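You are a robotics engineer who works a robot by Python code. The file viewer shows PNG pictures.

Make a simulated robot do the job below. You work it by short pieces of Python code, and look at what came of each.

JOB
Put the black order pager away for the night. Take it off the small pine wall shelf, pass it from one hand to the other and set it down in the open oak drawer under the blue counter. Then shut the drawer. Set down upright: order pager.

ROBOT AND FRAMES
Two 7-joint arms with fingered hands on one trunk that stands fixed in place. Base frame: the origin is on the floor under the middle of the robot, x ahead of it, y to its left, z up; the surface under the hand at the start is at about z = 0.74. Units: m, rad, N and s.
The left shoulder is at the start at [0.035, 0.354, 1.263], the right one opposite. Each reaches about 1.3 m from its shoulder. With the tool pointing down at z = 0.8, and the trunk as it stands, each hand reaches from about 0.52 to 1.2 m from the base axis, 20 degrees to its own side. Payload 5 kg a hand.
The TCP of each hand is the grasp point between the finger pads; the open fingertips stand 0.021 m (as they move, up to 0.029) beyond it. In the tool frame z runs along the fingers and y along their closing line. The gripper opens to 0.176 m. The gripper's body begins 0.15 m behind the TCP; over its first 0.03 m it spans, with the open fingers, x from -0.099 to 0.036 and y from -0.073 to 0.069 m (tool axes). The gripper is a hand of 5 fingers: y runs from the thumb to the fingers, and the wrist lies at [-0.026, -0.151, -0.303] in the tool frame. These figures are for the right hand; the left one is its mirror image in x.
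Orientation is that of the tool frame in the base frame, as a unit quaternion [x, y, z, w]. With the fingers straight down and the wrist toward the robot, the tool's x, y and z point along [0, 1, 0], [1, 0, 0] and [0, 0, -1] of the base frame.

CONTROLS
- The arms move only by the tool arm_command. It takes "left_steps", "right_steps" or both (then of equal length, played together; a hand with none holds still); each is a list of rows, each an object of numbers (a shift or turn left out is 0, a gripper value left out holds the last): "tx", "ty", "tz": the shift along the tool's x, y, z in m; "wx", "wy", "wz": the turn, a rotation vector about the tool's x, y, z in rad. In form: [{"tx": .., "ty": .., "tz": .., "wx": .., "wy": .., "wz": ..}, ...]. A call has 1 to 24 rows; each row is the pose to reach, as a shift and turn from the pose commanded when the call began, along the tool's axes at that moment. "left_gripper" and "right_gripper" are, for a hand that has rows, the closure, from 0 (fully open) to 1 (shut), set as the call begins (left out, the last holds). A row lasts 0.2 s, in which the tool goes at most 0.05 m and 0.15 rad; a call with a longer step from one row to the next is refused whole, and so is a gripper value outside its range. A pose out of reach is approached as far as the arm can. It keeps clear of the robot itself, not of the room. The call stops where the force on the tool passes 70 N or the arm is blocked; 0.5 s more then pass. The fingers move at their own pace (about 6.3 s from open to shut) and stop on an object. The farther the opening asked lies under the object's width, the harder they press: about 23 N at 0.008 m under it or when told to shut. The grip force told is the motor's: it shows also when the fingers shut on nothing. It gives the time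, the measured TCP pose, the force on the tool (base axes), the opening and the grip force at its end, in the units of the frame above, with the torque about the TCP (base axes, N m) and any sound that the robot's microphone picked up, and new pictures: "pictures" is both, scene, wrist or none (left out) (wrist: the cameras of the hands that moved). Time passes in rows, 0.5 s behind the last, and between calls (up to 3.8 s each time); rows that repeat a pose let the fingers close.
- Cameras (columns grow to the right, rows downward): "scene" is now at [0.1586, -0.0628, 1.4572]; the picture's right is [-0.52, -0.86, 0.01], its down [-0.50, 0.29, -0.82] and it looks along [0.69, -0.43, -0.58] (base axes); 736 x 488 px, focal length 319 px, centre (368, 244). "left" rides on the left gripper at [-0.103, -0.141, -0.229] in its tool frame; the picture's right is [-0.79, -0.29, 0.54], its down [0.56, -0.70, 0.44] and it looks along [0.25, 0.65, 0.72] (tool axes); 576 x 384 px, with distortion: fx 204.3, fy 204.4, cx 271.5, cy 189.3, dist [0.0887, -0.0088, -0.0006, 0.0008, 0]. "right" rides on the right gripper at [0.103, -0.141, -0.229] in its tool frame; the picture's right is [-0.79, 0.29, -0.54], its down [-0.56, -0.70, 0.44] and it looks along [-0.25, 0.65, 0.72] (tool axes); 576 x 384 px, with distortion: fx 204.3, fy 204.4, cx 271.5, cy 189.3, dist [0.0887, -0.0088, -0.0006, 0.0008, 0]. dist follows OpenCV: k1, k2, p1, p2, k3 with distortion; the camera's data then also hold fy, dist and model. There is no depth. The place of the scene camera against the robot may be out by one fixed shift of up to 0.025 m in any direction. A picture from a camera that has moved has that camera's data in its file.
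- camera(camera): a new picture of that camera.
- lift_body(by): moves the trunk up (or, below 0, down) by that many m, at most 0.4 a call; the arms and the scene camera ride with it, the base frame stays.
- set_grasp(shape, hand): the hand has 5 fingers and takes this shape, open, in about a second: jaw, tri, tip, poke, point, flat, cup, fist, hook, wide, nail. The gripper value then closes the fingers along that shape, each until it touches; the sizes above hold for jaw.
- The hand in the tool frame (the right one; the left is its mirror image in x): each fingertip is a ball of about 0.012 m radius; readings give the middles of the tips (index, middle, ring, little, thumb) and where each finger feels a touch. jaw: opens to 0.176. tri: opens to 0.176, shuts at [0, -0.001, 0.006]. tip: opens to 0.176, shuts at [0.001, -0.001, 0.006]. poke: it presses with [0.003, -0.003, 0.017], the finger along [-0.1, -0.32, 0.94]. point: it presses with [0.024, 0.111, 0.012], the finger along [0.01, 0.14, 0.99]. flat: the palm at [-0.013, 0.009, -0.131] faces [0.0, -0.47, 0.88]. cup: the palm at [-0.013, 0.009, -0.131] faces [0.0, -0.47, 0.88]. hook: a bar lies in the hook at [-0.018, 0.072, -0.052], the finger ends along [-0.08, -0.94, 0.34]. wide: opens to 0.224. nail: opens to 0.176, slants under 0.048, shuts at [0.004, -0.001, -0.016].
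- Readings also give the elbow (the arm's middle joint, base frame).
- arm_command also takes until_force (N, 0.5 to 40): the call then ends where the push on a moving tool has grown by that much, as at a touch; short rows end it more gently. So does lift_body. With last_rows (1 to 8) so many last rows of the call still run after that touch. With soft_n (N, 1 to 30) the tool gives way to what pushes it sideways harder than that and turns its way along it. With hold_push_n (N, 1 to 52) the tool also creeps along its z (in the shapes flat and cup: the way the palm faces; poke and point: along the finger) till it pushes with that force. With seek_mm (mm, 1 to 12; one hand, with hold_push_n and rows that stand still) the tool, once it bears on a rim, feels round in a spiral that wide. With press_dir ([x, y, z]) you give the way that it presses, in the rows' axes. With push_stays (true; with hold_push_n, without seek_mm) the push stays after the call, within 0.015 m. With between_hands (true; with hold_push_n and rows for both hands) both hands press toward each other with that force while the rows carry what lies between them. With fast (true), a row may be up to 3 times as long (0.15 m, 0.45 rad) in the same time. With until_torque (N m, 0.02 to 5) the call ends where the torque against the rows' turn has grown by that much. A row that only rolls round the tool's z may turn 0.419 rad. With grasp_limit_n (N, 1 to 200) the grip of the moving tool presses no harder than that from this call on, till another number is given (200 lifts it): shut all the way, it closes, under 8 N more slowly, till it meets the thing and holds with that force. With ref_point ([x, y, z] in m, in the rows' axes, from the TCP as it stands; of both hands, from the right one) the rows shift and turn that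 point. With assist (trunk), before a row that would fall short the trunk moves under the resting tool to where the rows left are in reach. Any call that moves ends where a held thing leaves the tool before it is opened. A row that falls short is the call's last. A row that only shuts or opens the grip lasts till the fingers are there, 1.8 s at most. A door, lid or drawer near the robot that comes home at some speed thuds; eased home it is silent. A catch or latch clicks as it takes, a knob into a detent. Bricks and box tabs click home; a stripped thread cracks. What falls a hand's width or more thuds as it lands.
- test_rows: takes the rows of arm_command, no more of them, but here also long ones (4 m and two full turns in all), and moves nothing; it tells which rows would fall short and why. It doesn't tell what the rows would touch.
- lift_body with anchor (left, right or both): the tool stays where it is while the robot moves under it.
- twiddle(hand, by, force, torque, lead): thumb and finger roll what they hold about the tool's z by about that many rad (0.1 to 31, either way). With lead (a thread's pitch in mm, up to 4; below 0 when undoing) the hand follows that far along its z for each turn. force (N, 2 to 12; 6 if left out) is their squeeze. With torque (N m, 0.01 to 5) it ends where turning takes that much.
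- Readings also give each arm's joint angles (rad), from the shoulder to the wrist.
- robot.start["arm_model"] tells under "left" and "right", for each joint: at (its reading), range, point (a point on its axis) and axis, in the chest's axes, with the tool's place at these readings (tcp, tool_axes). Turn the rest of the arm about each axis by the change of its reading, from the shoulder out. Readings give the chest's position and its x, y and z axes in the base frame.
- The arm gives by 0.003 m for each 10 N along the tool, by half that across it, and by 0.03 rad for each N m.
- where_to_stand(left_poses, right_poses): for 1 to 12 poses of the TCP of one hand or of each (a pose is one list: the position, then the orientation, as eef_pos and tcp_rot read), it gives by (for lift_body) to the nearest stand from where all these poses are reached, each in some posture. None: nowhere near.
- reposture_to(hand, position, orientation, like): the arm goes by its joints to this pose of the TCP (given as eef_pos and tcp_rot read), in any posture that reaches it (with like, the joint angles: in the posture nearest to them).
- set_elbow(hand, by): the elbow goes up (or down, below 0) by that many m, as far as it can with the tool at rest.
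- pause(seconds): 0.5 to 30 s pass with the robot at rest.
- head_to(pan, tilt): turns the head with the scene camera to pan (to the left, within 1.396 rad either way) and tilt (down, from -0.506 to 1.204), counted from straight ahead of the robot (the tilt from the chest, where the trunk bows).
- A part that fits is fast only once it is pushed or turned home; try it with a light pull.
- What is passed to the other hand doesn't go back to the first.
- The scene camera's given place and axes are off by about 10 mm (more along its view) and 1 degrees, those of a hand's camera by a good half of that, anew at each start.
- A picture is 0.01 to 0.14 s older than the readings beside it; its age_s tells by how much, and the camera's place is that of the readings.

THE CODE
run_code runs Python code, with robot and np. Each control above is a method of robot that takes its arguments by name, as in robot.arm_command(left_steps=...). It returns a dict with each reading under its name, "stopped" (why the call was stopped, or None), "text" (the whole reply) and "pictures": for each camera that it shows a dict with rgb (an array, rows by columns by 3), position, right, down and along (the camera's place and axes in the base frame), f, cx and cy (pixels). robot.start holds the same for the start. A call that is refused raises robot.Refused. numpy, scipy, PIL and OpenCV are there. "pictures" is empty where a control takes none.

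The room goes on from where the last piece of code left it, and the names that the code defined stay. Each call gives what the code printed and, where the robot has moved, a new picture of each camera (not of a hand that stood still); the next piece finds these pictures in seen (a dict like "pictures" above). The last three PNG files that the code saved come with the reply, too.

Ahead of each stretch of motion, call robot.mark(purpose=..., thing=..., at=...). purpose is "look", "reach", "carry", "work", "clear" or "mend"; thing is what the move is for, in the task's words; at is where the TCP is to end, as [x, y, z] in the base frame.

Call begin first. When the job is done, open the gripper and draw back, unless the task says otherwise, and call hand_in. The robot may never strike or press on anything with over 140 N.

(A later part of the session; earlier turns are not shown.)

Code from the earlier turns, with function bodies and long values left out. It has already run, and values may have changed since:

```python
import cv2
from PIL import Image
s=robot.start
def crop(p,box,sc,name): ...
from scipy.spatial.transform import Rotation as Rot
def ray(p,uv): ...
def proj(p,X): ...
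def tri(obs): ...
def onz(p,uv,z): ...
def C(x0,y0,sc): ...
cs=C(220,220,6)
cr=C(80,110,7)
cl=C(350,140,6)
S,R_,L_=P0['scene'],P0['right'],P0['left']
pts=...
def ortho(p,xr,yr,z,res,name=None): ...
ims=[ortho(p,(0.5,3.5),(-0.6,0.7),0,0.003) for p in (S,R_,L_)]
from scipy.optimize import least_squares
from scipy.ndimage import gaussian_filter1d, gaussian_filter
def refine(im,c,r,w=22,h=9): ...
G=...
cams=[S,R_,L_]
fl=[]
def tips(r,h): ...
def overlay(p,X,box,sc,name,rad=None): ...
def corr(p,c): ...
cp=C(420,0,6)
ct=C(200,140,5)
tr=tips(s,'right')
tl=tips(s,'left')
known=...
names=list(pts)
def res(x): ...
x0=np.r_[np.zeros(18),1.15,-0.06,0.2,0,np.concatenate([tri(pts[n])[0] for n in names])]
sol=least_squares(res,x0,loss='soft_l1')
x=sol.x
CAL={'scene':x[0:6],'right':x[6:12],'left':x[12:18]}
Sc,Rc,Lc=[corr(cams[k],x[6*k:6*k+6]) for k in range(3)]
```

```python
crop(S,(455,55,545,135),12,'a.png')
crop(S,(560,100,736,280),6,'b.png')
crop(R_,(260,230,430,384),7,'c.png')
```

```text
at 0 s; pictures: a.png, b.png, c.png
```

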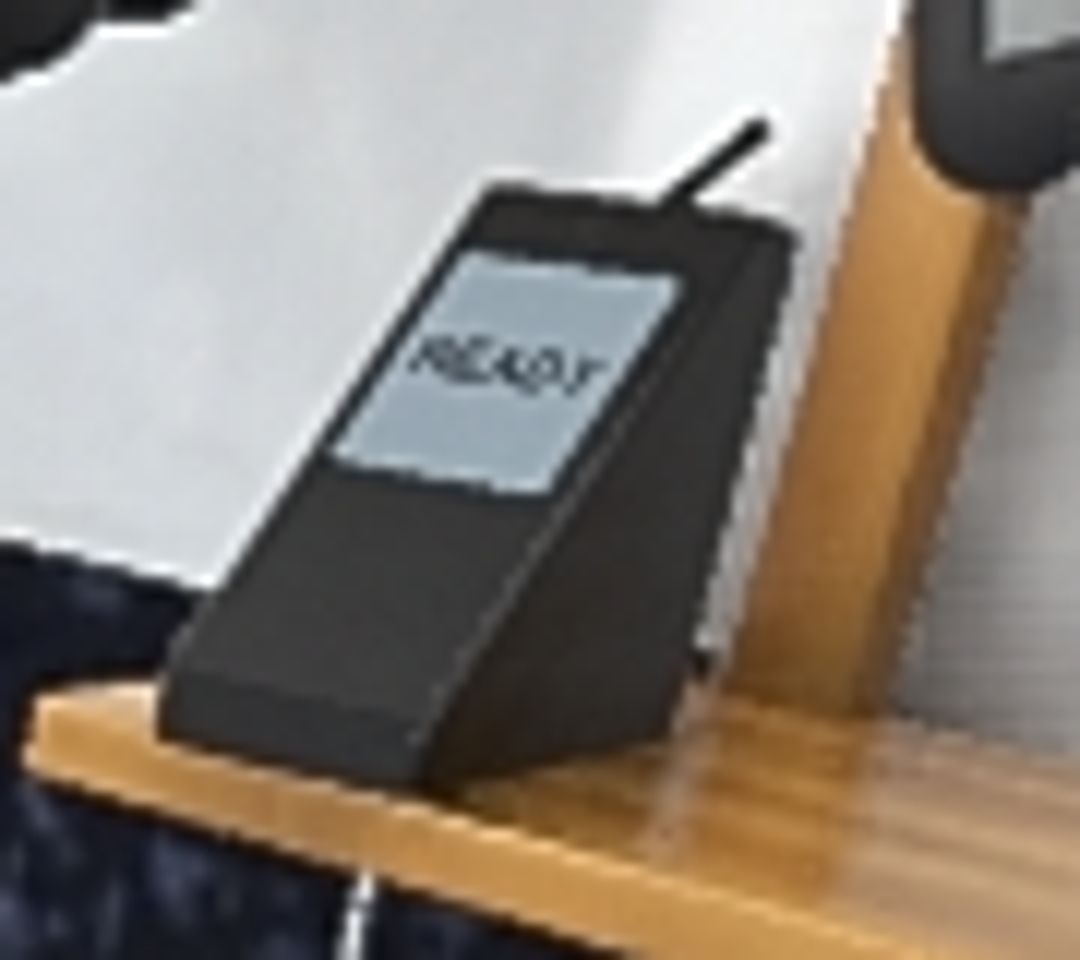

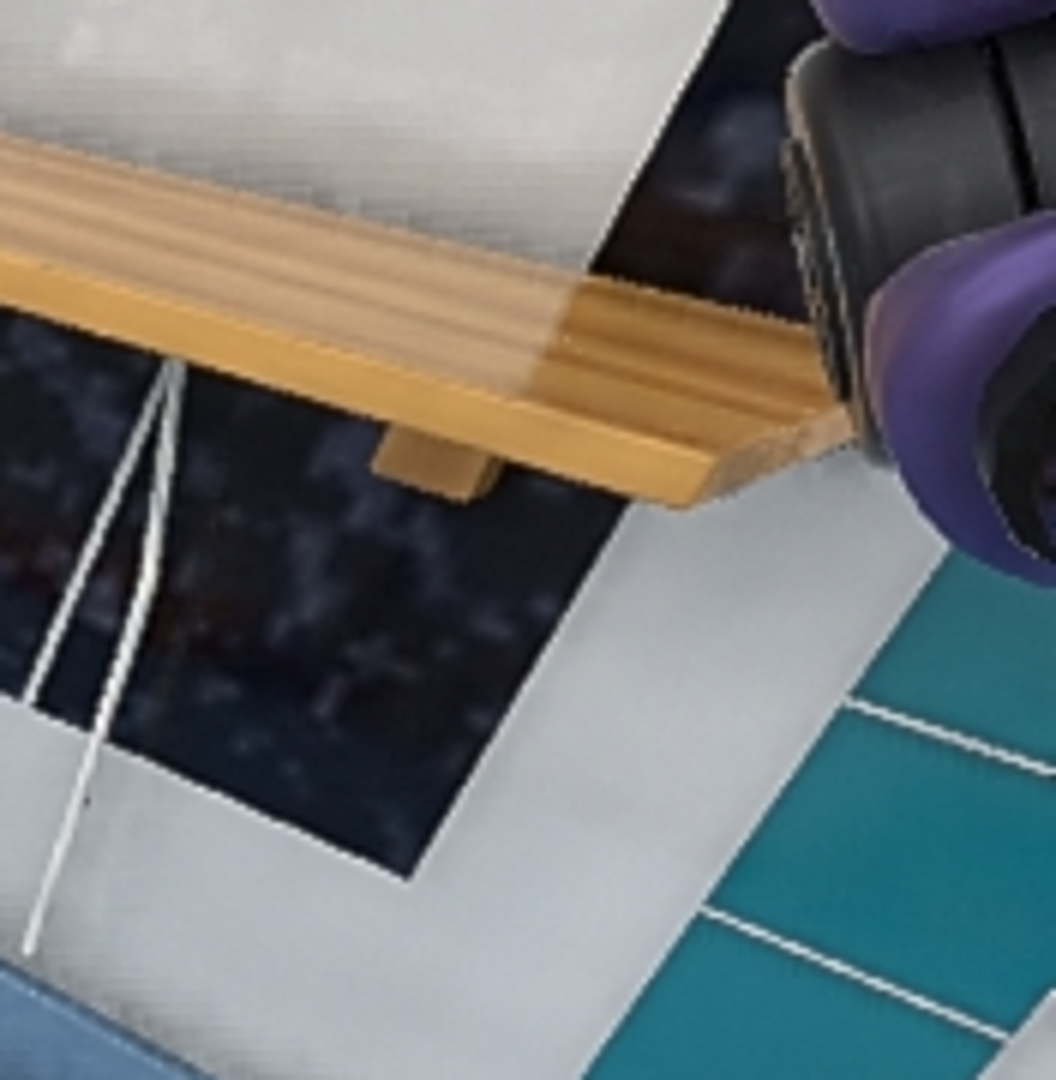

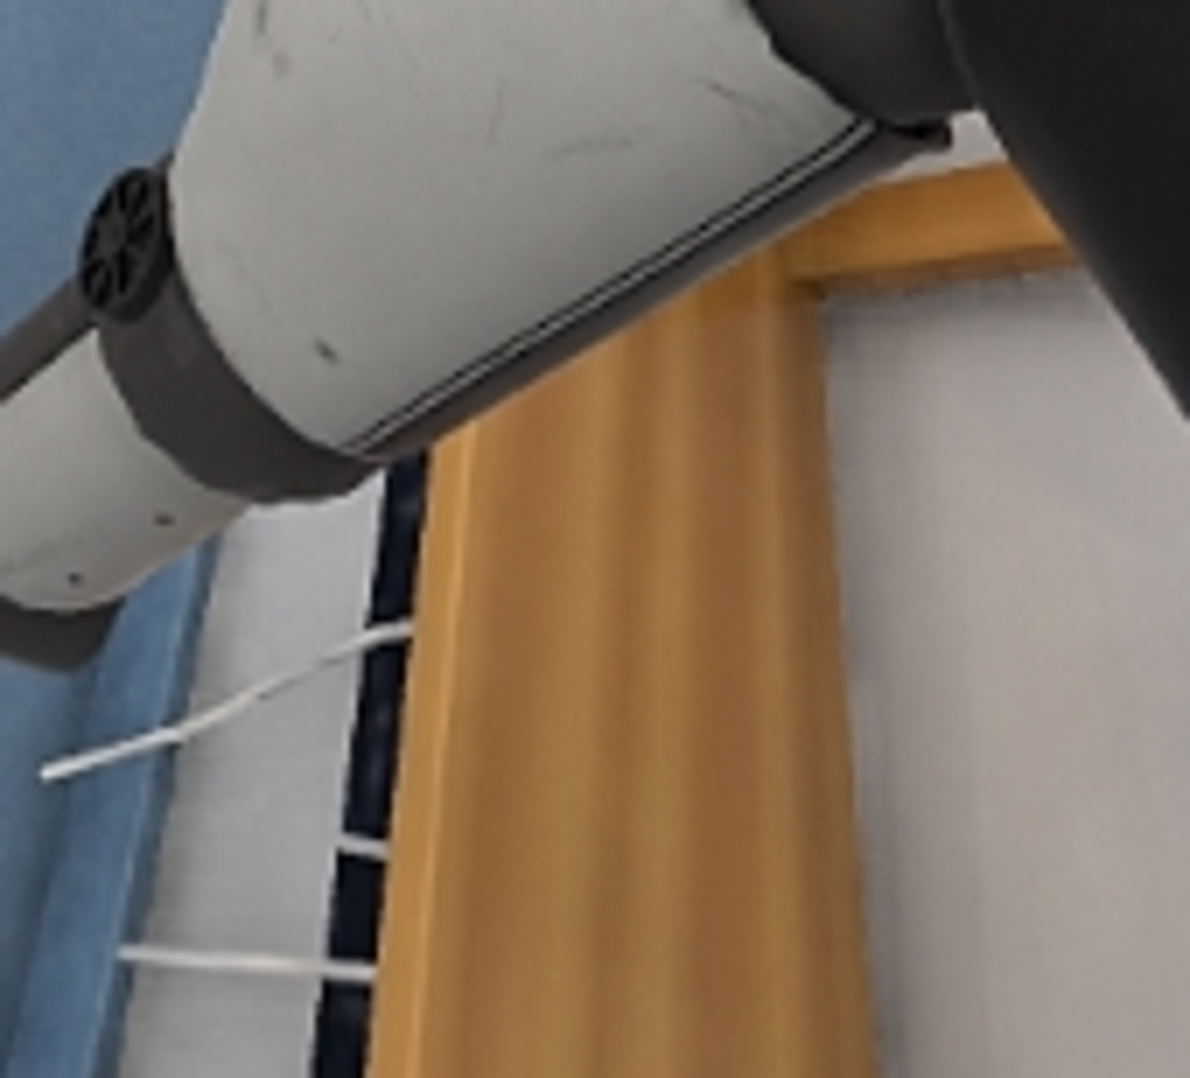

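```python
ca=C(455,55,12);cb=C(560,100,6);cc_=C(260,230,7)
def xline(obs):
    A=[];b=[]
    for p,uv in obs:
        o,v=ray(p,uv);n=np.array([-v[2],v[1]]);n/=np.linalg.norm(n);A.append(n);b.append(n@o[1:])
    A=np.array(A);b=np.array(b);q=np.linalg.lstsq(A,b,rcond=None)[0];return q,A@q-b
print('front top',xline([(Sc,ca(38,700)),(Sc,ca(920,950)),(Sc,cb(712,460)),(Sc,cb(0,250)),(Rc,cc_(470,430)),(Rc,cc_(420,1070))]))
print('front bot',xline([(Sc,ca(24,770)),(Sc,cb(685,508)),(Sc,cb(0,303)),(Rc,cc_(428,460)),(Rc,cc_(367,1070))]))
print('back',xline([(Sc,cb(0,131)),(Sc,cb(800,325)),(Rc,cc_(822,305)),(Rc,cc_(880,1070))]))
print('post foot',tri([(Sc,ca(852,712)),(Rc,cc_(790,280))]),tri([(Sc,ca(888,712)),(Rc,cc_(820,295))]))
print('cord',tri([(Sc,cb(28,952)),(Rc,cc_(120,953))]),tri([(Sc,(536.6,269.5)),(Rc,cc_(42,775))]))
zs=xline([(Sc,ca(38,700)),(Sc,ca(920,950)),(Sc,cb(712,460)),(Sc,cb(0,250)),(Rc,cc_(470,430)),(Rc,cc_(420,1070))])[0][1]
for nm,uv in dict(shelf_far=ca(38,700),shelf_near=cb(712,460),FL=ca(158,738),FR=ca(412,793),BR=ca(668,738)).items(): print(nm,onz(Sc,uv,zs))
def above(p,uv,X):
    o,v=ray(p,uv);t=((X-o)[:2]@v[:2])/(v[:2]@v[:2]);return o+t*v
print(above(Sc,ca(797,238),onz(Sc,ca(668,738),zs)),above(Sc,ca(430,722),onz(Sc,ca(412,793),zs)))
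c2=C(0,0,2);c3=C(0,0,3)
print('counter edge',xline([(Sc,cs(470,0)),(Sc,cs(1080,735)),(Rc,cr(445,975)),(Rc,cr(1040,228)),(Lc,cl(290,0)),(Lc,cl(1080,585))]))
print('seam',tri([(Sc,c2(593,432)),(Rc,cr(1040,228))]))
```

```text
front top (array([-0.8699,  1.2253]), array([-0.0014, -0.0001,  0.0001,  0.0014, -0.0013,  0.0013]))
front bot (array([-0.8673,  1.208 ]), array([-0.0016,  0.0017, -0.0002, -0.0009,  0.0009]))
back (array([-1.0649,  1.2264]), array([ 0.0002, -0.0002, -0.0004,  0.0004]))
post foot (array([ 0.8242, -1.0387,  1.2302]), [array([-0.3, -0. ]), array([0.1, 0.3])]) (array([ 0.8303, -1.0633,  1.2268]), [array([-0.3, -0. ]), array([0.1, 0.3])])
cord (array([ 0.5381, -1.0315,  0.8464]), [array([-0.1, -0. ]), array([0. , 0.2])]) (array([ 0.5969, -1.0127,  0.7655]), [array([-0.3, -0. ]), array([0.1, 0.3])])
shelf_far [ 0.9453 -0.8646  1.2253]
shelf_near [ 0.3515 -0.8701  1.2253]
FL [ 0.8986 -0.8621  1.2253]
FR [ 0.8273 -0.8774  1.2253]
BR [ 0.8397 -0.988   1.2253]
[ 0.8399 -0.9878  1.3423] [ 0.8269 -0.8777  1.2421]
counter edge (array([-0.4284,  0.7442]), array([-0.0036,  0.0026,  0.0013, -0.0015,  0.0011,  0.0001]))
seam (array([ 1.3881, -0.4281,  0.7462]), [array([-0.3, -0.2]), array([0. , 0.3])])
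at 0 s; pictures: none, as the robot has not moved
```

```python
def wedge(q):
    w,d,h0,h,dt=q
    # pager frame: origin base centre, +y = front (screen side), x across, z up
    return {'FL':[w/2,d/2,0],'FR':[-w/2,d/2,0],'BR':[-w/2,-d/2,0],'BL':[w/2,-d/2,0],'fl':[w/2,d/2,h0],'fr':[-w/2,d/2,h0],
            'tl':[w/2,-d/2+dt,h],'tr':[-w/2,-d/2+dt,h],'br':[-w/2,-d/2,h],'bl':[w/2,-d/2,h]}
ob0={'FL':ca(158,738),'FR':ca(412,793),'BR':ca(668,738),'fl':ca(167,668),'fr':ca(430,722),'tl':ca(487,185),'tr':ca(757,222),'br':ca(797,232)}
def r2(x):
    W=wedge(x[3:]);Rz=Rot.from_euler('z',x[2])
    return np.concatenate([proj(Sc,Rz.apply(W[k])+[x[0],x[1],zs])[0]-uv for k,uv in ob0.items()])
so=least_squares(r2,[0.87,-0.92,0,0.07,0.1,0.017,0.115,0.02]);print(so.x,so.fun)
print(0.4*np.sqrt(np.diag(np.linalg.inv(so.jac.T@so.jac))))
def ony(p,uv,y):
    o,v=ray(p,uv);return o+v*(y-o[1])/v[1]
def onx(p,uv,x):
    o,v=ray(p,uv);return o+v*(x-o[0])/v[0]
print('antenna',ony(Sc,ca(762,125),-0.98),ony(Sc,ca(672,205),-0.965))
print('drawer floor far wall',[onx(Sc,cs(*u),1.186) for u in [(243,428),(480,350),(655,295)]],[onx(Rc,cr(*u),1.186) for u in [(558,296),(700,392),(825,475)]])
print('side bottom',[onx(Sc,cs(*u),0.87) for u in [(365,800),(830,600),(800,472)]])
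print('upper shelf edge', [ony(Rc,c3(*u),y) for u in [(1500,490),(1340,225)] for y in (-0.75,-0.8,-0.85)])
a=np.asarray(S['rgb']).astype(float)[55:135,455:545]
Image.fromarray((np.clip(a/110,0,1)**0.8*255).astype(np.uint8)).resize((1080,960),Image.BICUBIC).save('a.png')
crop(L_,(0,0,576,384),3,'b.png')
```

```text
[ 0.871  -0.9263  0.1376  0.0766  0.1144  0.0169  0.1204  0.0175] [-0.0515 -0.2464 -0.0388  0.2426 -0.2585 -0.0928  0.2814 -0.1613 -0.184   0.1638 -0.2014  0.6138  0.2983  0.3261  0.1365 -0.8504]
[0.0022 0.0026 0.0243 0.0016 0.0047 0.0011 0.0007 0.0024]
antenna [ 0.852  -0.98    1.3658] [ 0.8606 -0.965   1.3482]
drawer floor far wall [array([ 1.186 , -0.1848,  0.5654]), array([ 1.186 , -0.3508,  0.5644]), array([ 1.186 , -0.4858,  0.5611])] [array([ 1.186 , -0.1698,  0.5673]), array([ 1.186 , -0.2904,  0.5631]), array([ 1.186 , -0.4045,  0.5616])]
side bottom [array([ 0.87  , -0.1641,  0.5538]), array([ 0.87  , -0.457 ,  0.5542]), array([ 0.87  , -0.4366,  0.672 ])]
upper shelf edge [array([ 0.7624, -0.75  ,  1.6136]), array([ 0.8147, -0.8   ,  1.6084]), array([ 0.867 , -0.85  ,  1.6032]), array([ 1.0658, -0.75  ,  1.616 ]), array([ 1.1735, -0.8   ,  1.6112]), array([ 1.2812, -0.85  ,  1.6065])]
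at 0 s; pictures: a.png, b.png
```

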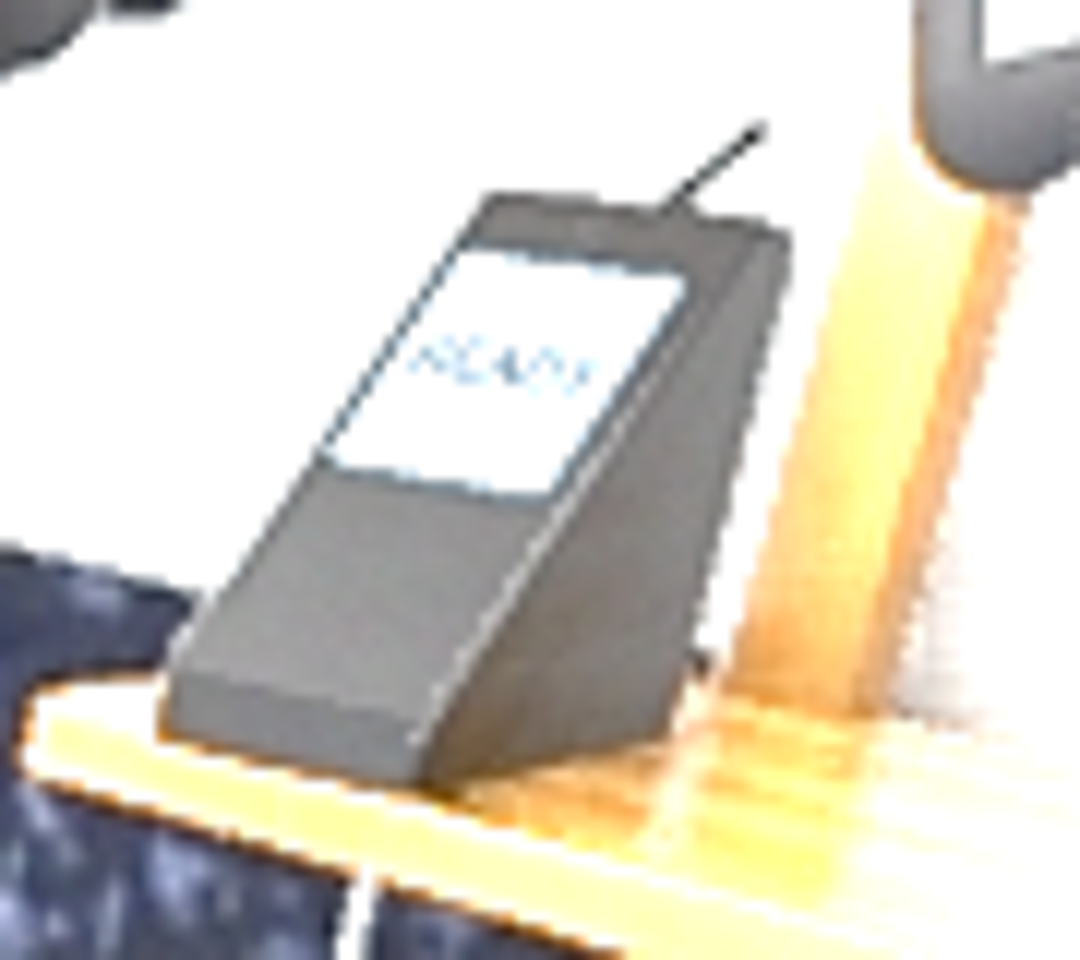

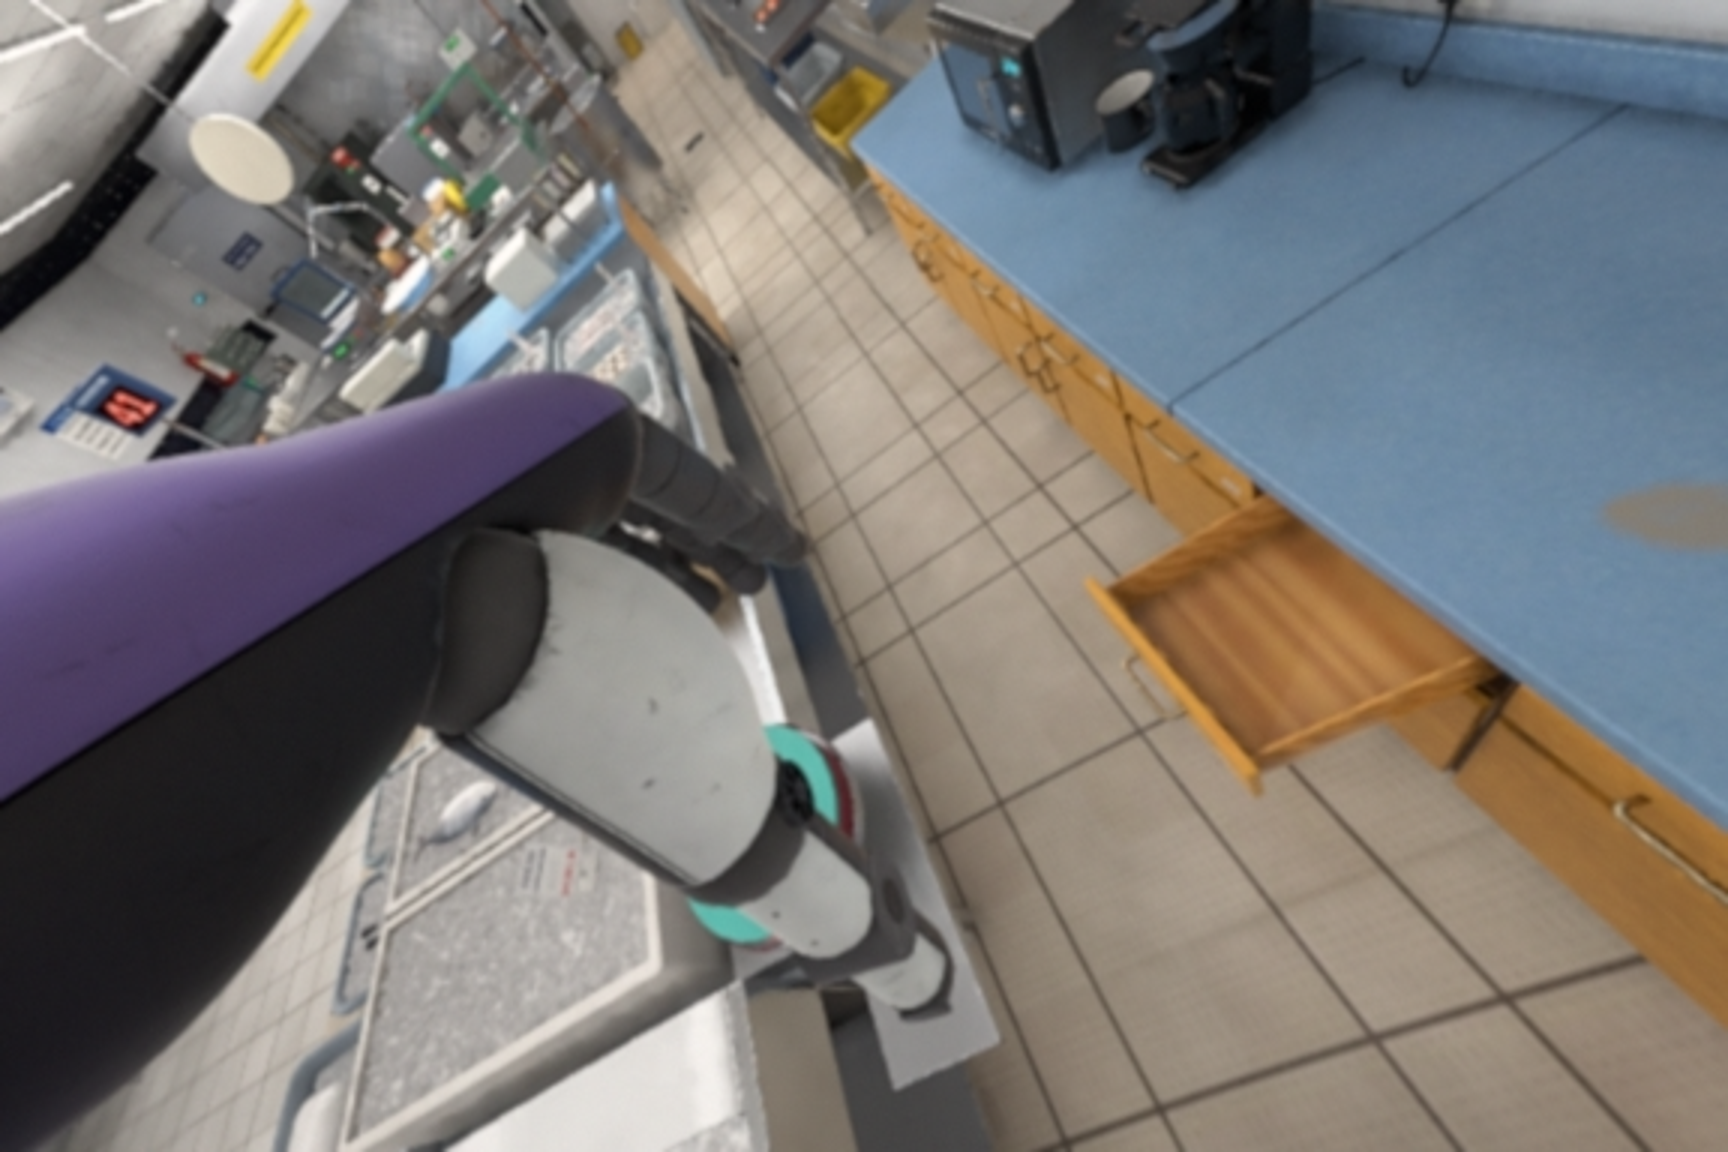

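```python
AM=s['arm_model']
def chest(r): return np.array(r['chest position']),np.array(r['chest axes']).T
def fk(h,q,ch):
    m=AM[h];P=np.array(m['point']);A=np.array(m['axis']);R=np.eye(3);t=np.zeros(3);ps=[];ax=[]
    for i in range(7):
        p=R@P[i]+t;a=R@A[i];a/=np.linalg.norm(a);ps.append(p);ax.append(a)
        Ri=Rot.from_rotvec(a*(q[i]-m['at'][i])).as_matrix()
        R=Ri@R;t=Ri@(t-p)+p
    c,M=ch
    return c+M@(R@np.array(m['tcp'])+t),M@R@np.array(m['tool_axes']).T,c+np.array(ps)@M.T,np.array(ax)@M.T
def ik(h,q,ch,p,R,n=40):
    q=np.array(q,float);rg=np.array(AM[h]['range'])
    for _ in range(n):
        p0,R0,ps,ax=fk(h,q,ch)
        e=np.r_[p-p0,Rot.from_matrix(R@R0.T).as_rotvec()]
        if np.linalg.norm(e)<1e-4:break
        J=np.vstack([np.cross(ax,p0-ps).T,ax.T])
        q=np.clip(q+J.T@np.linalg.solve(J@J.T+1e-4*np.eye(6),e),rg[:,0]-.02,rg[:,1]+.02)
    return q,np.linalg.norm(e)
def pose(r,h): return np.array(r[h+'_eef_pos']),Rot.from_quat(r[h+'_tcp_rot']).as_matrix()
for h in('left','right'):
    f=fk(h,s[h+'_joint angles'],chest(s));print(f[0],f[2][3],f[2][5])
def Rz(a): return Rot.from_euler('z',a).as_matrix()
def Rright(th): # in the pager frame
    y=np.array([1.,0,0]);z=np.array([0,-np.sin(th),-np.cos(th)]);return np.stack([np.cross(y,z),y,z],1)
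def Rleft(ph,sg=-1):
    y=np.array([sg*1.,0,0]);z=np.array([0,np.sin(ph),-np.cos(ph)]);return np.stack([np.cross(y,z),y,z],1)
def sim(h,q,ch,A,B,n=8,show=True):
    rv=Rot.from_matrix(B[1]@A[1].T).as_rotvec()
    for i,t in enumerate(np.linspace(0,1,3*n+1)[1:]):
        q,e=ik(h,q,ch,A[0]+t*(B[0]-A[0]),Rot.from_rotvec(rv*t).as_matrix()@A[1])
        if show and i%6==5:
            f=fk(h,q,ch);print(round(t,2),q.round(2),'e',round(e,4),'elbow',f[2][3].round(3),'wrist',f[2][5].round(3))
    return q
pg=np.array([0.871,-0.9263,zs]);Rp=Rz(0.1376)
gR=(np.array([0,0.014,0.034]),Rright(np.radians(72)))
gL=(np.array([0,-0.028,0.08]),Rleft(np.radians(20)))
def at(pp,g): return pp[0]+pp[1]@g[0],pp[1]@g[1]
pick=at((pg,Rp),gR)
q1=sim('right',s['right_joint angles'],chest(s),pose(s,'right'),pick)
ho=(np.array([0.72,-0.12,1.05]),Rz(np.radians(115)))
q2=sim('right',q1,chest(s),pick,at(ho,gR))
q3=sim('left',s['left_joint angles'],chest(s),pose(s,'left'),at(ho,gL))
pl=(np.array([1.0,-0.31,0.564]),Rz(np.pi))
def P7(A): return list(map(float,np.r_[A[0],Rot.from_matrix(A[1]).as_quat()]))
print(robot.where_to_stand(left_poses=[P7(at(pl,gL))]))
def row(A,B):
    t=A[1].T@(B[0]-A[0]);w=Rot.from_matrix(A[1].T@B[1]).as_rotvec()
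    return dict(zip(['tx','ty','tz','wx','wy','wz'],map(float,np.r_[t,w])))
print(robot.test_rows(right_steps=[row(pose(s,'right'),pick),row(pose(s,'right'),at(ho,gR))]))
print(robot.test_rows(left_steps=[row(pose(s,'left'),at(ho,gL)),row(pose(s,'left'),at(pl,gL))]))
```

```text
[0.7693 0.0429 1.5223] [0.4834 0.3592 1.4882] [0.6144 0.0686 1.823 ]
[ 0.598  -0.5798  1.4232] [ 0.2681 -0.7906  1.3385] [ 0.4434 -0.6051  1.724 ]
0.25 [ 1.79  1.11 -0.86  1.73  1.16 -1.93  0.23] e 0.0 elbow [ 0.276 -0.788  1.326] wrist [ 0.523 -0.599  1.668]
0.5 [ 1.73  1.14 -0.98  1.73  0.9  -1.76  0.01] e 0.0 elbow [ 0.269 -0.794  1.307] wrist [ 0.577 -0.6    1.593]
0.75 [ 1.64  1.17 -1.11  1.7   0.63 -1.54 -0.13] e 0.0 elbow [ 0.261 -0.8    1.283] wrist [ 0.629 -0.617  1.494]
1.0 [ 1.54  1.18 -1.22  1.6   0.33 -1.27 -0.18] e 0.0 elbow [ 0.259 -0.801  1.257] wrist [ 0.681 -0.656  1.378]
0.25 [ 1.46  1.36 -1.23  2.06  0.44 -1.07 -0.15] e 0.0 elbow [ 0.174 -0.834  1.253] wrist [ 0.546 -0.571  1.334]
0.5 [ 1.4   1.42 -1.26  2.29  0.49 -0.76 -0.21] e 0.0 elbow [ 0.143 -0.842  1.251] wrist [ 0.47  -0.518  1.29 ]
0.75 [ 1.38  1.34 -1.35  2.34  0.62 -0.45 -0.44] e 0.0 elbow [ 0.182 -0.831  1.236] wrist [ 0.463 -0.464  1.246]
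1.0 [ 1.69  1.1  -1.78  2.24  1.14 -0.11 -1.02] e 0.0 elbow [ 0.296 -0.781  1.271] wrist [ 0.517 -0.381  1.202]
0.25 [ 1.84  0.11 -0.82  1.27  1.1  -1.89  0.73] e 0.0 elbow [0.519 0.385 1.392] wrist [0.659 0.092 1.721]
0.5 [ 1.65  0.14 -0.78  1.37  1.19 -1.76  0.56] e 0.0 elbow [0.533 0.397 1.302] wrist [0.695 0.106 1.622]
0.75 [ 1.49  0.12 -0.76  1.36  1.29 -1.65  0.32] e 0.0 elbow [0.533 0.39  1.221] wrist [0.743 0.103 1.516]
1.0 [ 1.36  0.06 -0.75  1.25  1.4  -1.58 -0.  ] e 0.0 elbow [0.525 0.362 1.158] wrist [0.798 0.083 1.405]
{'stopped': None, 'text': 'by: -0.4', 'by': -0.4, 'pictures': {}}
{'stopped': None, 'text': 'every row is in reach\nright fingertips at the last pose, as now bent (base frame): [[0.667, -0.035, 1.072], [0.676, -0.031, 1.101], [0.678, -0.029, 1.13], [0.659, -0.041, 1.166], [0.753, -0.217, 1.084]]', 'every row is in reach': '', 'right fingertips at the last pose, as now bent (base frame)': [[0.667, -0.035, 1.072], [0.676, -0.031, 1.101], [0.678, -0.029, 1.13], [0.659, -0.041, 1.166], [0.753, -0.217, 1.084]], 'pictures': {}}
{'stopped': None, 'text': 'left hand would fall short: row 2 (row 2: joint 2 at its end (1 is at the shoulder); short by 0.082 m and 0.157 rad; the last pose is in reach with the trunk moved by -0.15 m; with assist the robot looks for a place from which the rows are in reach)\nleft fingertips at the last pose, as now bent (base frame): [[1.102, -0.294, 0.643], [1.102, -0.266, 0.632], [1.103, -0.236, 0.629], [1.1, -0.2, 0.649], [0.901, -0.283, 0.641]]', 'left hand would fall short': 'row 2 (row 2: joint 2 at its end (1 is at the shoulder); short by 0.082 m and 0.157 rad; the last pose is in reach with the trunk moved by -0.15 m; with assist the robot looks for a place from which the rows are in reach)', 'left fingertips at the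 last pose, as now bent (base frame)': [[1.102, -0.294, 0.643], [1.102, -0.266, 0.632], [1.103, -0.236, 0.629], [1.1, -0.2, 0.649], [0.901, -0.283, 0.641]], 'pictures': {}}
at 0 s; pictures: scene
```

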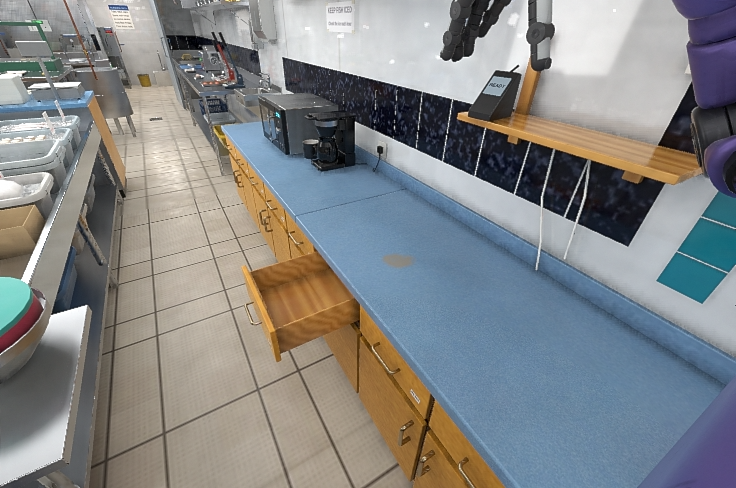

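```python
f=fk('right',s['right_joint angles'],chest(s));print(f[2])
print(proj(Sc,f[2]))
def rayseg(p,uv,a,b):
    o,v=ray(p,uv);Q=a+np.linspace(0,1,100)[:,None]*(b-a)-o
    d=np.linalg.norm(Q-np.outer(Q@v,v),axis=1);return d.min().round(3),d.argmin()
for uv in [(672,2),(686,48),(691,115),(698,160),(706,175),(725,195)]:
    print(uv,rayseg(Sc,uv,f[2][3],f[2][5]))
for uv in [(736,380),(640,485)]: print(uv,rayseg(Sc,uv,f[2][1],f[2][3]))
for yaw in (150,165,180,195):
  for xx in (0.99,):
    pl=(np.array([xx,-0.30,0.564]),Rz(np.radians(yaw)))
    print(yaw,robot.where_to_stand(left_poses=[P7(at(pl,gL))])['by'],robot.test_rows(left_steps=[row(pose(s,'left'),at(ho,gL)),row(pose(s,'left'),at(pl,gL))])['text'].split('\n')[0])
print('island',tri([(Sc,c2(178,612)),(Lc,c3(868,720)),(Rc,c3(143,162))]))
```

```text
[[ 0.036  -0.2676  1.2643]
 [ 0.036  -0.3534  1.2643]
 [ 0.1008 -0.4877  1.2772]
 [ 0.2681 -0.7906  1.3385]
 [ 0.3371 -0.7517  1.4682]
 [ 0.4434 -0.6051  1.724 ]
 [ 0.4771 -0.6053  1.6805]]
[[1065.4574  702.3058]
 [1049.807   536.0336]
 [ 888.6539  316.3863]
 [ 768.3374  131.7032]
 [ 757.8957   20.1796]
 [ 744.0932 -337.8293]
 [ 671.7754 -234.3333]]
(672, 2) (np.float64(0.075), np.int64(48))
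(686, 48) (np.float64(0.068), np.int64(34))
(691, 115) (np.float64(0.073), np.int64(12))
(698, 160) (np.float64(0.075), np.int64(0))
(706, 175) (np.float64(0.08), np.int64(0))
(725, 195) (np.float64(0.095), np.int64(0))
(736, 380) (np.float64(0.087), np.int64(14))
(640, 485) (np.float64(0.149), np.int64(0))
150 None left hand would fall short: row 2 (row 2: the arm is stretched; short by 0.165 m and 0.175 rad; the last pose is in reach with the trunk moved by -0.3 m; with assist the robot looks for a place from which the rows are in reach)
165 -0.4 left hand would fall short: row 2 (row 2: the arm is stretched; short by 0.104 m and 0.157 rad; the last pose is in reach with the trunk moved by -0.2 m; with assist the robot looks for a place from which the rows are in reach)
180 -0.4 left hand would fall short: row 2 (row 2: joint 2 at its end (1 is at the shoulder); short by 0.063 m and 0.122 rad; the last pose is in reach with the trunk moved by -0.15 m; with assist the robot looks for a place from which the rows are in reach)
195 -0.4 left hand would fall short: row 2 (row 2: joint 2 at its end (1 is at the shoulder); short by 0.051 m and 0.122 rad; the last pose is in reach with the trunk moved by -0.15 m; with assist the robot looks for a place from which the rows are in reach)
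island (array([1.1788, 0.3096, 0.7343]), [array([-1.9,  0.3]), array([ 0.7, -0.4]), array([-0.1,  0. ])])
at 0 s; pictures: scene
```

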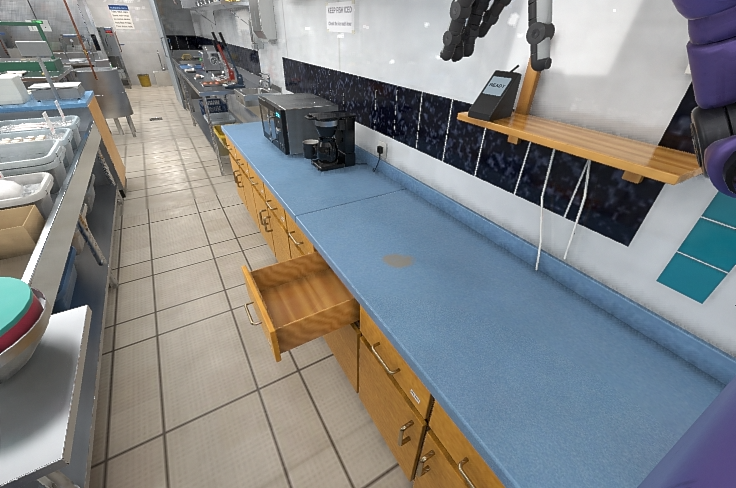

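```python
from scipy.spatial.transform import Slerp
def bez(ctrl,t):
    P=list(ctrl)
    while len(P)>1:
        P=[(a[0]+t*(b[0]-a[0]),Rot.from_rotvec(t*Rot.from_matrix(b[1]@a[1].T).as_rotvec()).as_matrix()@a[1]) for a,b in zip(P[:-1],P[1:])]
    return P[0]
def prof(n,ramp=0.25):
    u=(np.arange(n)+0.5)/n;v=np.minimum(1,np.minimum(u,1-u)/ramp);v=np.sin(v*np.pi/2);return np.cumsum(v)/v.sum()
def path(ctrl,n,ramp=0.25):
    ts=np.linspace(0,1,101);Q=[bez(ctrl,t) for t in ts]
    d=[max(np.linalg.norm(b[0]-a[0])/0.05,Rot.from_matrix(b[1]@a[1].T).magnitude()/0.15,1e-9) for a,b in zip(Q[:-1],Q[1:])]
    c=np.r_[0,np.cumsum(d)];return [bez(ctrl,t) for t in np.interp(prof(n,ramp)*c[-1],c,ts)]
def rows(A,Q):
    Z=[A]+Q
    m=(max(np.linalg.norm(b[0]-a[0]) for a,b in zip(Z[:-1],Z[1:])),max(Rot.from_matrix(b[1]@a[1].T).magnitude() for a,b in zip(Z[:-1],Z[1:])))
    assert m[0]<0.05 and m[1]<0.15,m
    return [row(A,B) for B in Q]
def back(A,d): return A[0]-d*A[1][:,2],A[1]
def sh(A,v): return A[0]+np.array(v,float),A[1]
def fl3(v): return [round(float(a),3) for a in v]
pre=back(pick,0.13)
robot.mark(purpose='reach',thing='order pager',at=fl3(pick[0]))
r=robot.set_grasp(shape='tri',hand='right')
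print(r['right_fingertips'])
A=pose(r,'right')
r=robot.arm_command(right_steps=rows(A,path([A,sh(back(pick,0.27),[-0.02,0,0]),pre],16)),right_gripper=0.25)
print(r['text']);print(pre[0])
```

```text
[[0.0151, 0.0987, 0.0061], [-0.0152, 0.0998, 0.0064], [-0.0447, -0.0142, -0.0887], [-0.0643, -0.0159, -0.1], [0.0001, -0.1011, 0.004]]
time: 5.3
left_eef_pos: [0.7899, 0.0419, 1.51]
left_tcp_rot: [0.707, 0.708, 0.0, -0.001]
left_wrist_force: [0.4, 0.6, -0.3]
left_torque: [-0.01, 0.0, -0.06]
left_opening: 0.1756
left_grip_force: 0.1
left_shape: jaw
left_fingertips: [[-0.0111, 0.1002, 0.0055], [0.0201, 0.0995, 0.0069], [0.0483, 0.1009, 0.0009], [0.0752, 0.0982, -0.0313], [-0.0004, -0.1007, 0.004]]
left_joint angles: [2.047, 0.066, -0.881, 1.117, 1.004, -2.026, 0.829]
left_elbow: [0.4817, 0.3602, 1.489]
right_eef_pos: [0.8528, -0.7877, 1.3005]
right_tcp_rot: [0.531, 0.611, -0.384, 0.445]
right_wrist_force: [-0.8, -0.2, -0.2]
right_torque: [0.01, -0.02, 0.05]
right_opening: 0.1322
right_grip_force: 0.0
right_shape: tri
right_fingertips: [[0.0149, 0.0777, 0.0066], [-0.0157, 0.0791, 0.0069], [-0.0425, -0.012, -0.0969], [-0.0641, -0.0136, -0.1082], [-0.0001, -0.0803, 0.0048]]
right_joint angles: [1.859, 1.131, -1.524, 1.801, 0.414, -1.504, -0.042]
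right_elbow: [0.2753, -0.7902, 1.3192]
right joints allow a turn about the tool's z of: [3.491, -2.618]
trunk travel left (down, up): [-0.422, 0.379]
chest position: [0.034, 0.0006, 1.2647]
chest axes: [[0.9973, 0.0003, -0.0736], [-0.0003, 1.0, 0.0001], [0.0736, -0.0001, 0.9973]]
head pan, tilt: [-0.545, 0.606]
[ 0.8521 -0.79    1.2995]
at 5 s; pictures: scene, right
```

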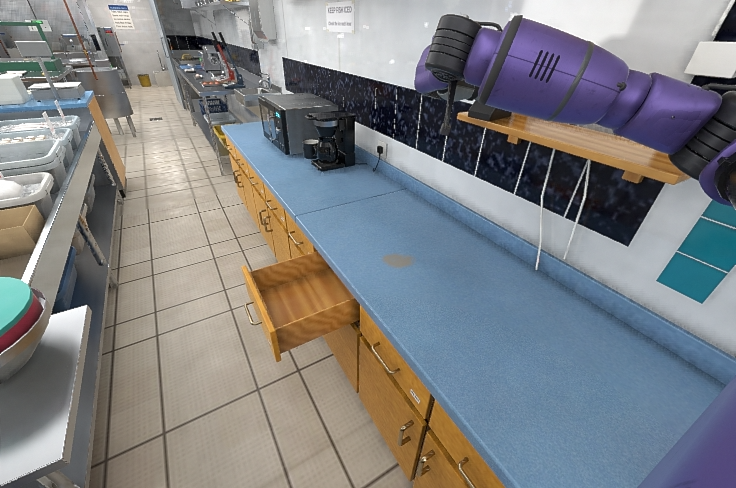

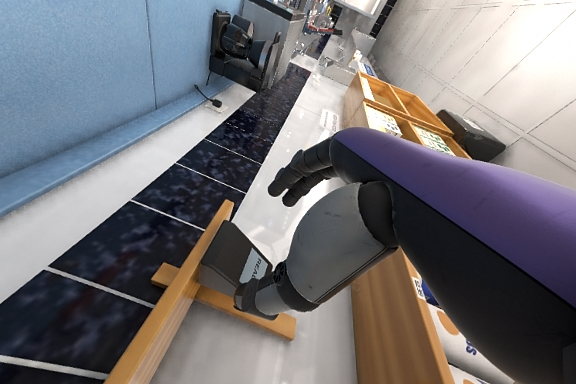

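```python
r1=r;R1=corr(seen['right'],CAL['right']);S1=corr(seen['scene'],CAL['scene'])
W=wedge(so.x[3:]);Xw=np.array([pg+Rp@np.array(v) for v in W.values()])
def bright(p,g=0.6):
    q=dict(p);q['rgb']=(255*(np.asarray(p['rgb'])/255.)**g).astype(np.uint8);return q
overlay(bright(R1),np.vstack([Xw,[0.9453,-0.87,zs]]),(180,190,300,320),8,'a.png')
crop(bright(R1),(180,190,300,320),8,'b.png')
print(R1['position'])
```

```text
[ 0.6775 -0.5595  1.2728]
at 5 s; pictures: a.png, b.png
```

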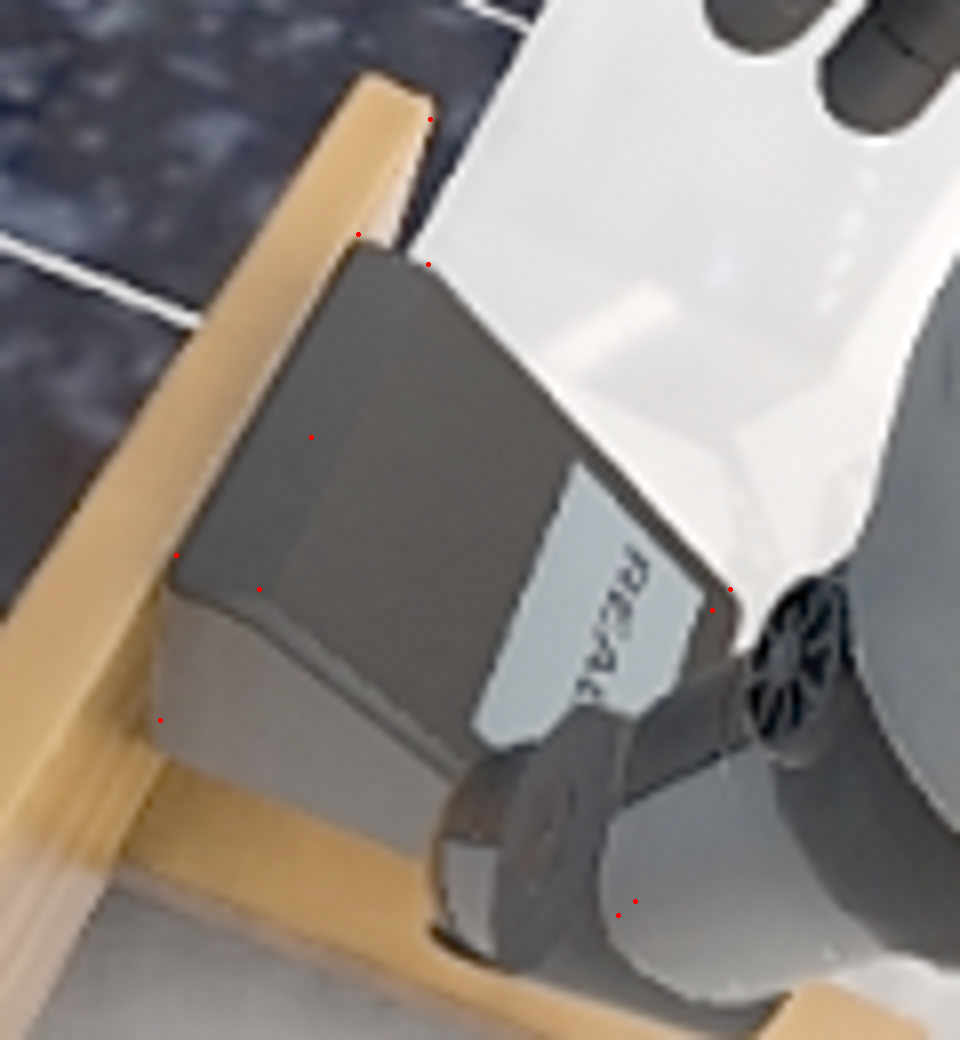

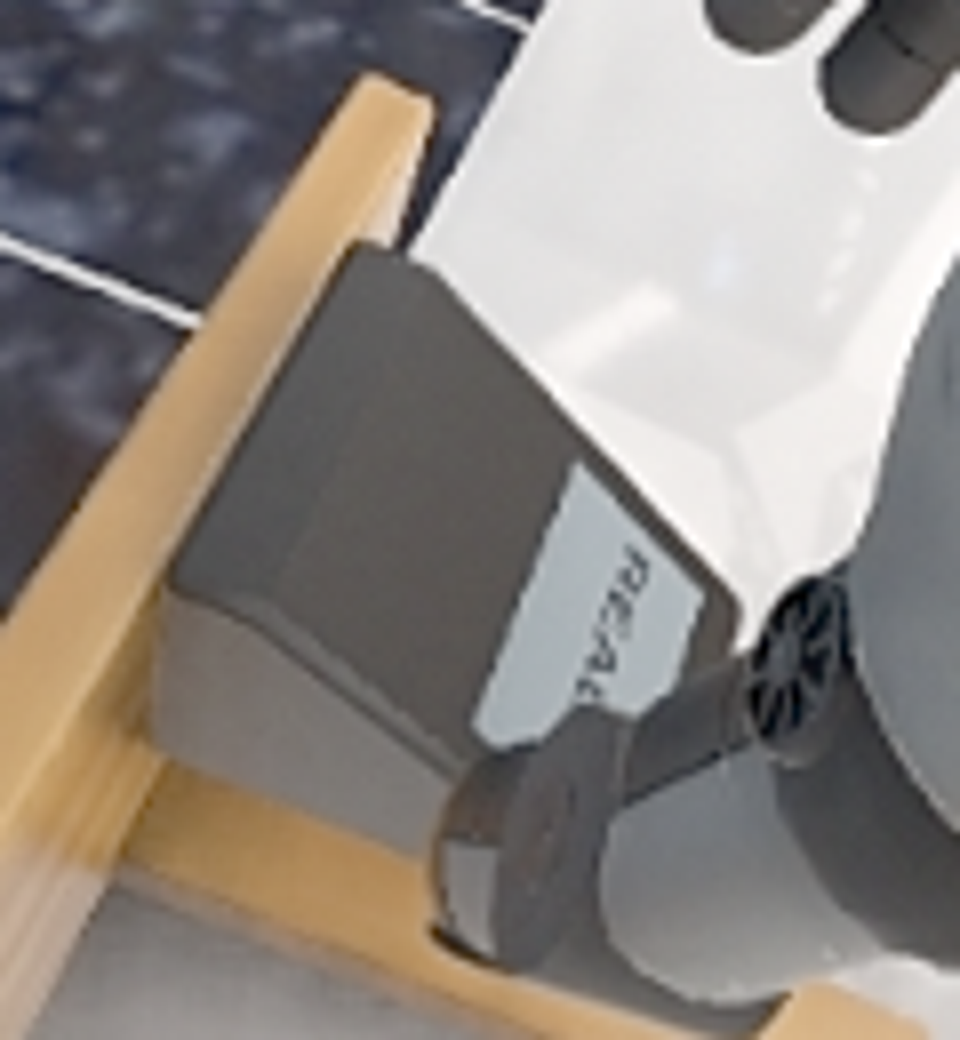

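```python
c8=C(180,190,8)
ob1={'FL':c8(354,230),'FR':c8(167,580),'fl':c8(428,258),'fr':c8(253,610),'BR':c8(148,745),'tl':c8(742,600)}
def r3(x):
    W=wedge(x[4:9]);M=Rz(x[3]);o=x[:3]
    a=[(proj(Sc,M@np.array(W[k])+o+x[9:12])[0]-uv)/0.5 for k,uv in ob0.items()]
    a+=[(proj(R1,M@np.array(W[k])+o)[0]-uv)/0.5 for k,uv in ob1.items()]
    return np.concatenate(a+[x[9:12]/0.004])
s3=least_squares(r3,np.r_[pg,0.13,so.x[3:],0,0,0]);print(s3.x,s3.fun.round(1))
print(np.sqrt(np.diag(np.linalg.inv(s3.jac.T@s3.jac))))
print('screen',[tri([(Sc,ca(*a)),(R1,c8(*b))]) for a,b in [((328,457),(579,457)),((549,497),(470,728)),((466,249),(704,597))]])
print('corner',tri([(Sc,ca(38,700)),(R1,c8(433,100))]))
print('front top',xline([(Rc,cc_(470,430)),(Rc,cc_(420,1070)),(R1,c8(433,100)),(R1,c8(0,838))]))
print('front top',xline([(Sc,ca(38,700)),(Sc,cb(712,460)),(Rc,cc_(470,430)),(Rc,cc_(420,1070)),(R1,c8(433,100)),(R1,c8(0,838))]))
sim('right',r1['right_joint angles'],chest(r1),pose(r1,'right'),pick)
```

```text
[ 0.857  -0.9047  1.2282  0.1352  0.0761  0.1114  0.0163  0.1174  0.0164 -0.0015 -0.0023  0.0023] [-0.5 -0.7  0.1  0.4 -0.4 -0.2  0.1 -0.4 -0.2  0.4 -0.7  1.3  0.9  0.8  0.4 -1.5  1.1  0.4 -0.9 -1.2  0.6  1.1 -0.9  0.2  0.3 -0.2  0.2  0.2 -0.4 -0.6  0.6]
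[0.0028 0.0051 0.0008 0.0124 0.0015 0.0035 0.0007 0.0015 0.0025 0.0029 0.0029 0.0013]
screen [(array([ 0.8918, -0.8964,  1.2912]), [array([-0., -0.]), array([-0.1,  0.1])]), (array([ 0.8307, -0.9065,  1.2909]), [array([-0.1, -0.1]), array([-0.2,  0.1])]), (array([ 0.8958, -0.9363,  1.3356]), [array([0.1, 0.1]), array([ 0.1, -0.1])])]
corner (array([ 0.9553, -0.8747,  1.2226]), [array([-0., -0.]), array([-0.1,  0. ])])
front top (array([-0.8712,  1.224 ]), array([-0.0013,  0.0013, -0.0008,  0.0007]))
front top (array([-0.8711,  1.2241]), array([-0.0006,  0.0009, -0.0013,  0.0012, -0.0009,  0.0006]))
0.25 [ 1.83  1.13 -1.54  1.72  0.41 -1.42 -0.05] e 0.0 elbow [ 0.276 -0.79   1.314] wrist [ 0.668 -0.563  1.408]
0.5 [ 1.82  1.16 -1.54  1.69  0.4  -1.36 -0.06] e 0.0 elbow [ 0.266 -0.796  1.309] wrist [ 0.672 -0.594  1.398]
0.75 [ 1.8   1.18 -1.55  1.65  0.4  -1.3  -0.07] e 0.0 elbow [ 0.257 -0.8    1.304] wrist [ 0.677 -0.625  1.388]
1.0 [ 1.79  1.19 -1.56  1.6   0.39 -1.24 -0.08] e 0.0 elbow [ 0.25  -0.804  1.3  ] wrist [ 0.681 -0.656  1.378]
at 5 s; pictures: none, as the robot has not moved
```

```python
def brief(r,hs=('left','right')):
    print('t',r['time'],'stopped',r['stopped'])
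    for l in r['text'].split('\n'):
        if not any(l.startswith(o) for o in ('left','right') if o not in hs): print(l)
pg=np.array([0.860,-0.909,1.225]);Rp=Rz(0.14)
gR=(np.array([0,0.014,0.037]),Rright(np.radians(72)))
pick=at((pg,Rp),gR)
robot.mark(purpose='reach',thing='order pager',at=fl3(pick[0]))
A=pre
r=robot.arm_command(right_steps=rows(A,path([A,pick],8)),right_gripper=0.36)
cmdR=pick
brief(r,['right']);print(pick[0])
```

```text
t 8.0 stopped None
time: 8.0
right_eef_pos: [0.8559, -0.8978, 1.2668]
right_tcp_rot: [0.531, 0.611, -0.385, 0.444]
right_wrist_force: [-0.4, 0.5, -1.0]
right_torque: [-0.03, -0.05, 0.01]
right_opening: 0.1132
right_grip_force: 0.1
right_shape: tri
right_fingertips: [[0.0147, 0.0687, 0.007], [-0.0158, 0.0691, 0.0067], [-0.0425, -0.012, -0.0969], [-0.0632, -0.0144, -0.1083], [-0.0003, -0.0688, 0.0064]]
right_joint angles: [1.803, 1.239, -1.527, 1.703, 0.396, -1.297, -0.079]
right_elbow: [0.2308, -0.8134, 1.2985]
right joints allow a turn about the tool's z of: [3.142, -2.269]
trunk travel left (down, up): [-0.422, 0.379]
chest position: [0.0334, -0.0004, 1.2652]
chest axes: [[0.9973, 0.0003, -0.0731], [-0.0003, 1.0, 0.0002], [0.0731, -0.0002, 0.9973]]
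head pan, tilt: [-0.545, 0.606]
[ 0.858  -0.8951  1.262 ]
at 8 s; pictures: scene, right
```

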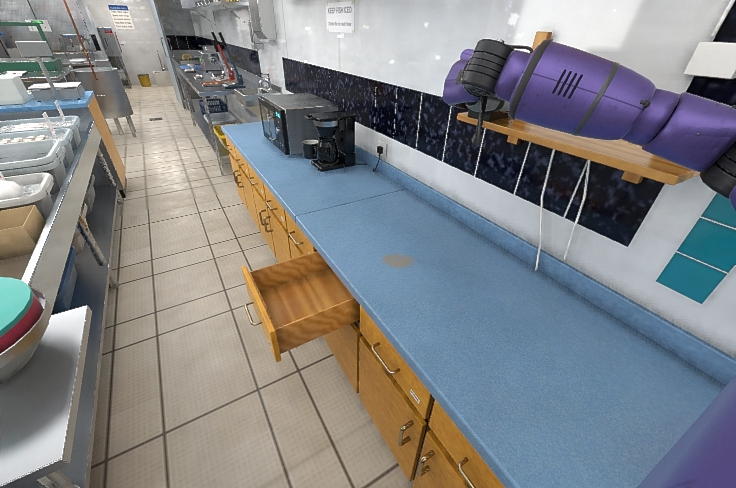

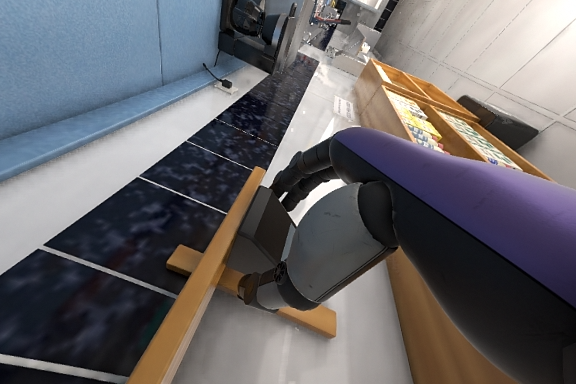

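```python
r2_=r;R2=corr(seen['right'],CAL['right'])
dims=s3.x[4:9]
W=wedge(dims);Xw=np.array([pg+Rp@np.array(v) for v in W.values()])
overlay(bright(R2),np.vstack([Xw,[0.9553,-0.8747,1.2226]]),(205,160,325,320),7,'a.png')
crop(bright(R2),(205,160,325,320),7,'b.png')
for rr in (r1,r2_):
    f=fk('right',rr['right_joint angles'],chest(rr));print(f[0],rr['right_eef_pos'])
print(R2['position'])
```

```text
[ 0.8345 -0.7878  1.3147] [0.8528, -0.7877, 1.3005]
[ 0.8376 -0.8971  1.2785] [0.8559, -0.8978, 1.2668]
[ 0.682  -0.6687  1.2386]
at 8 s; pictures: a.png, b.png
```

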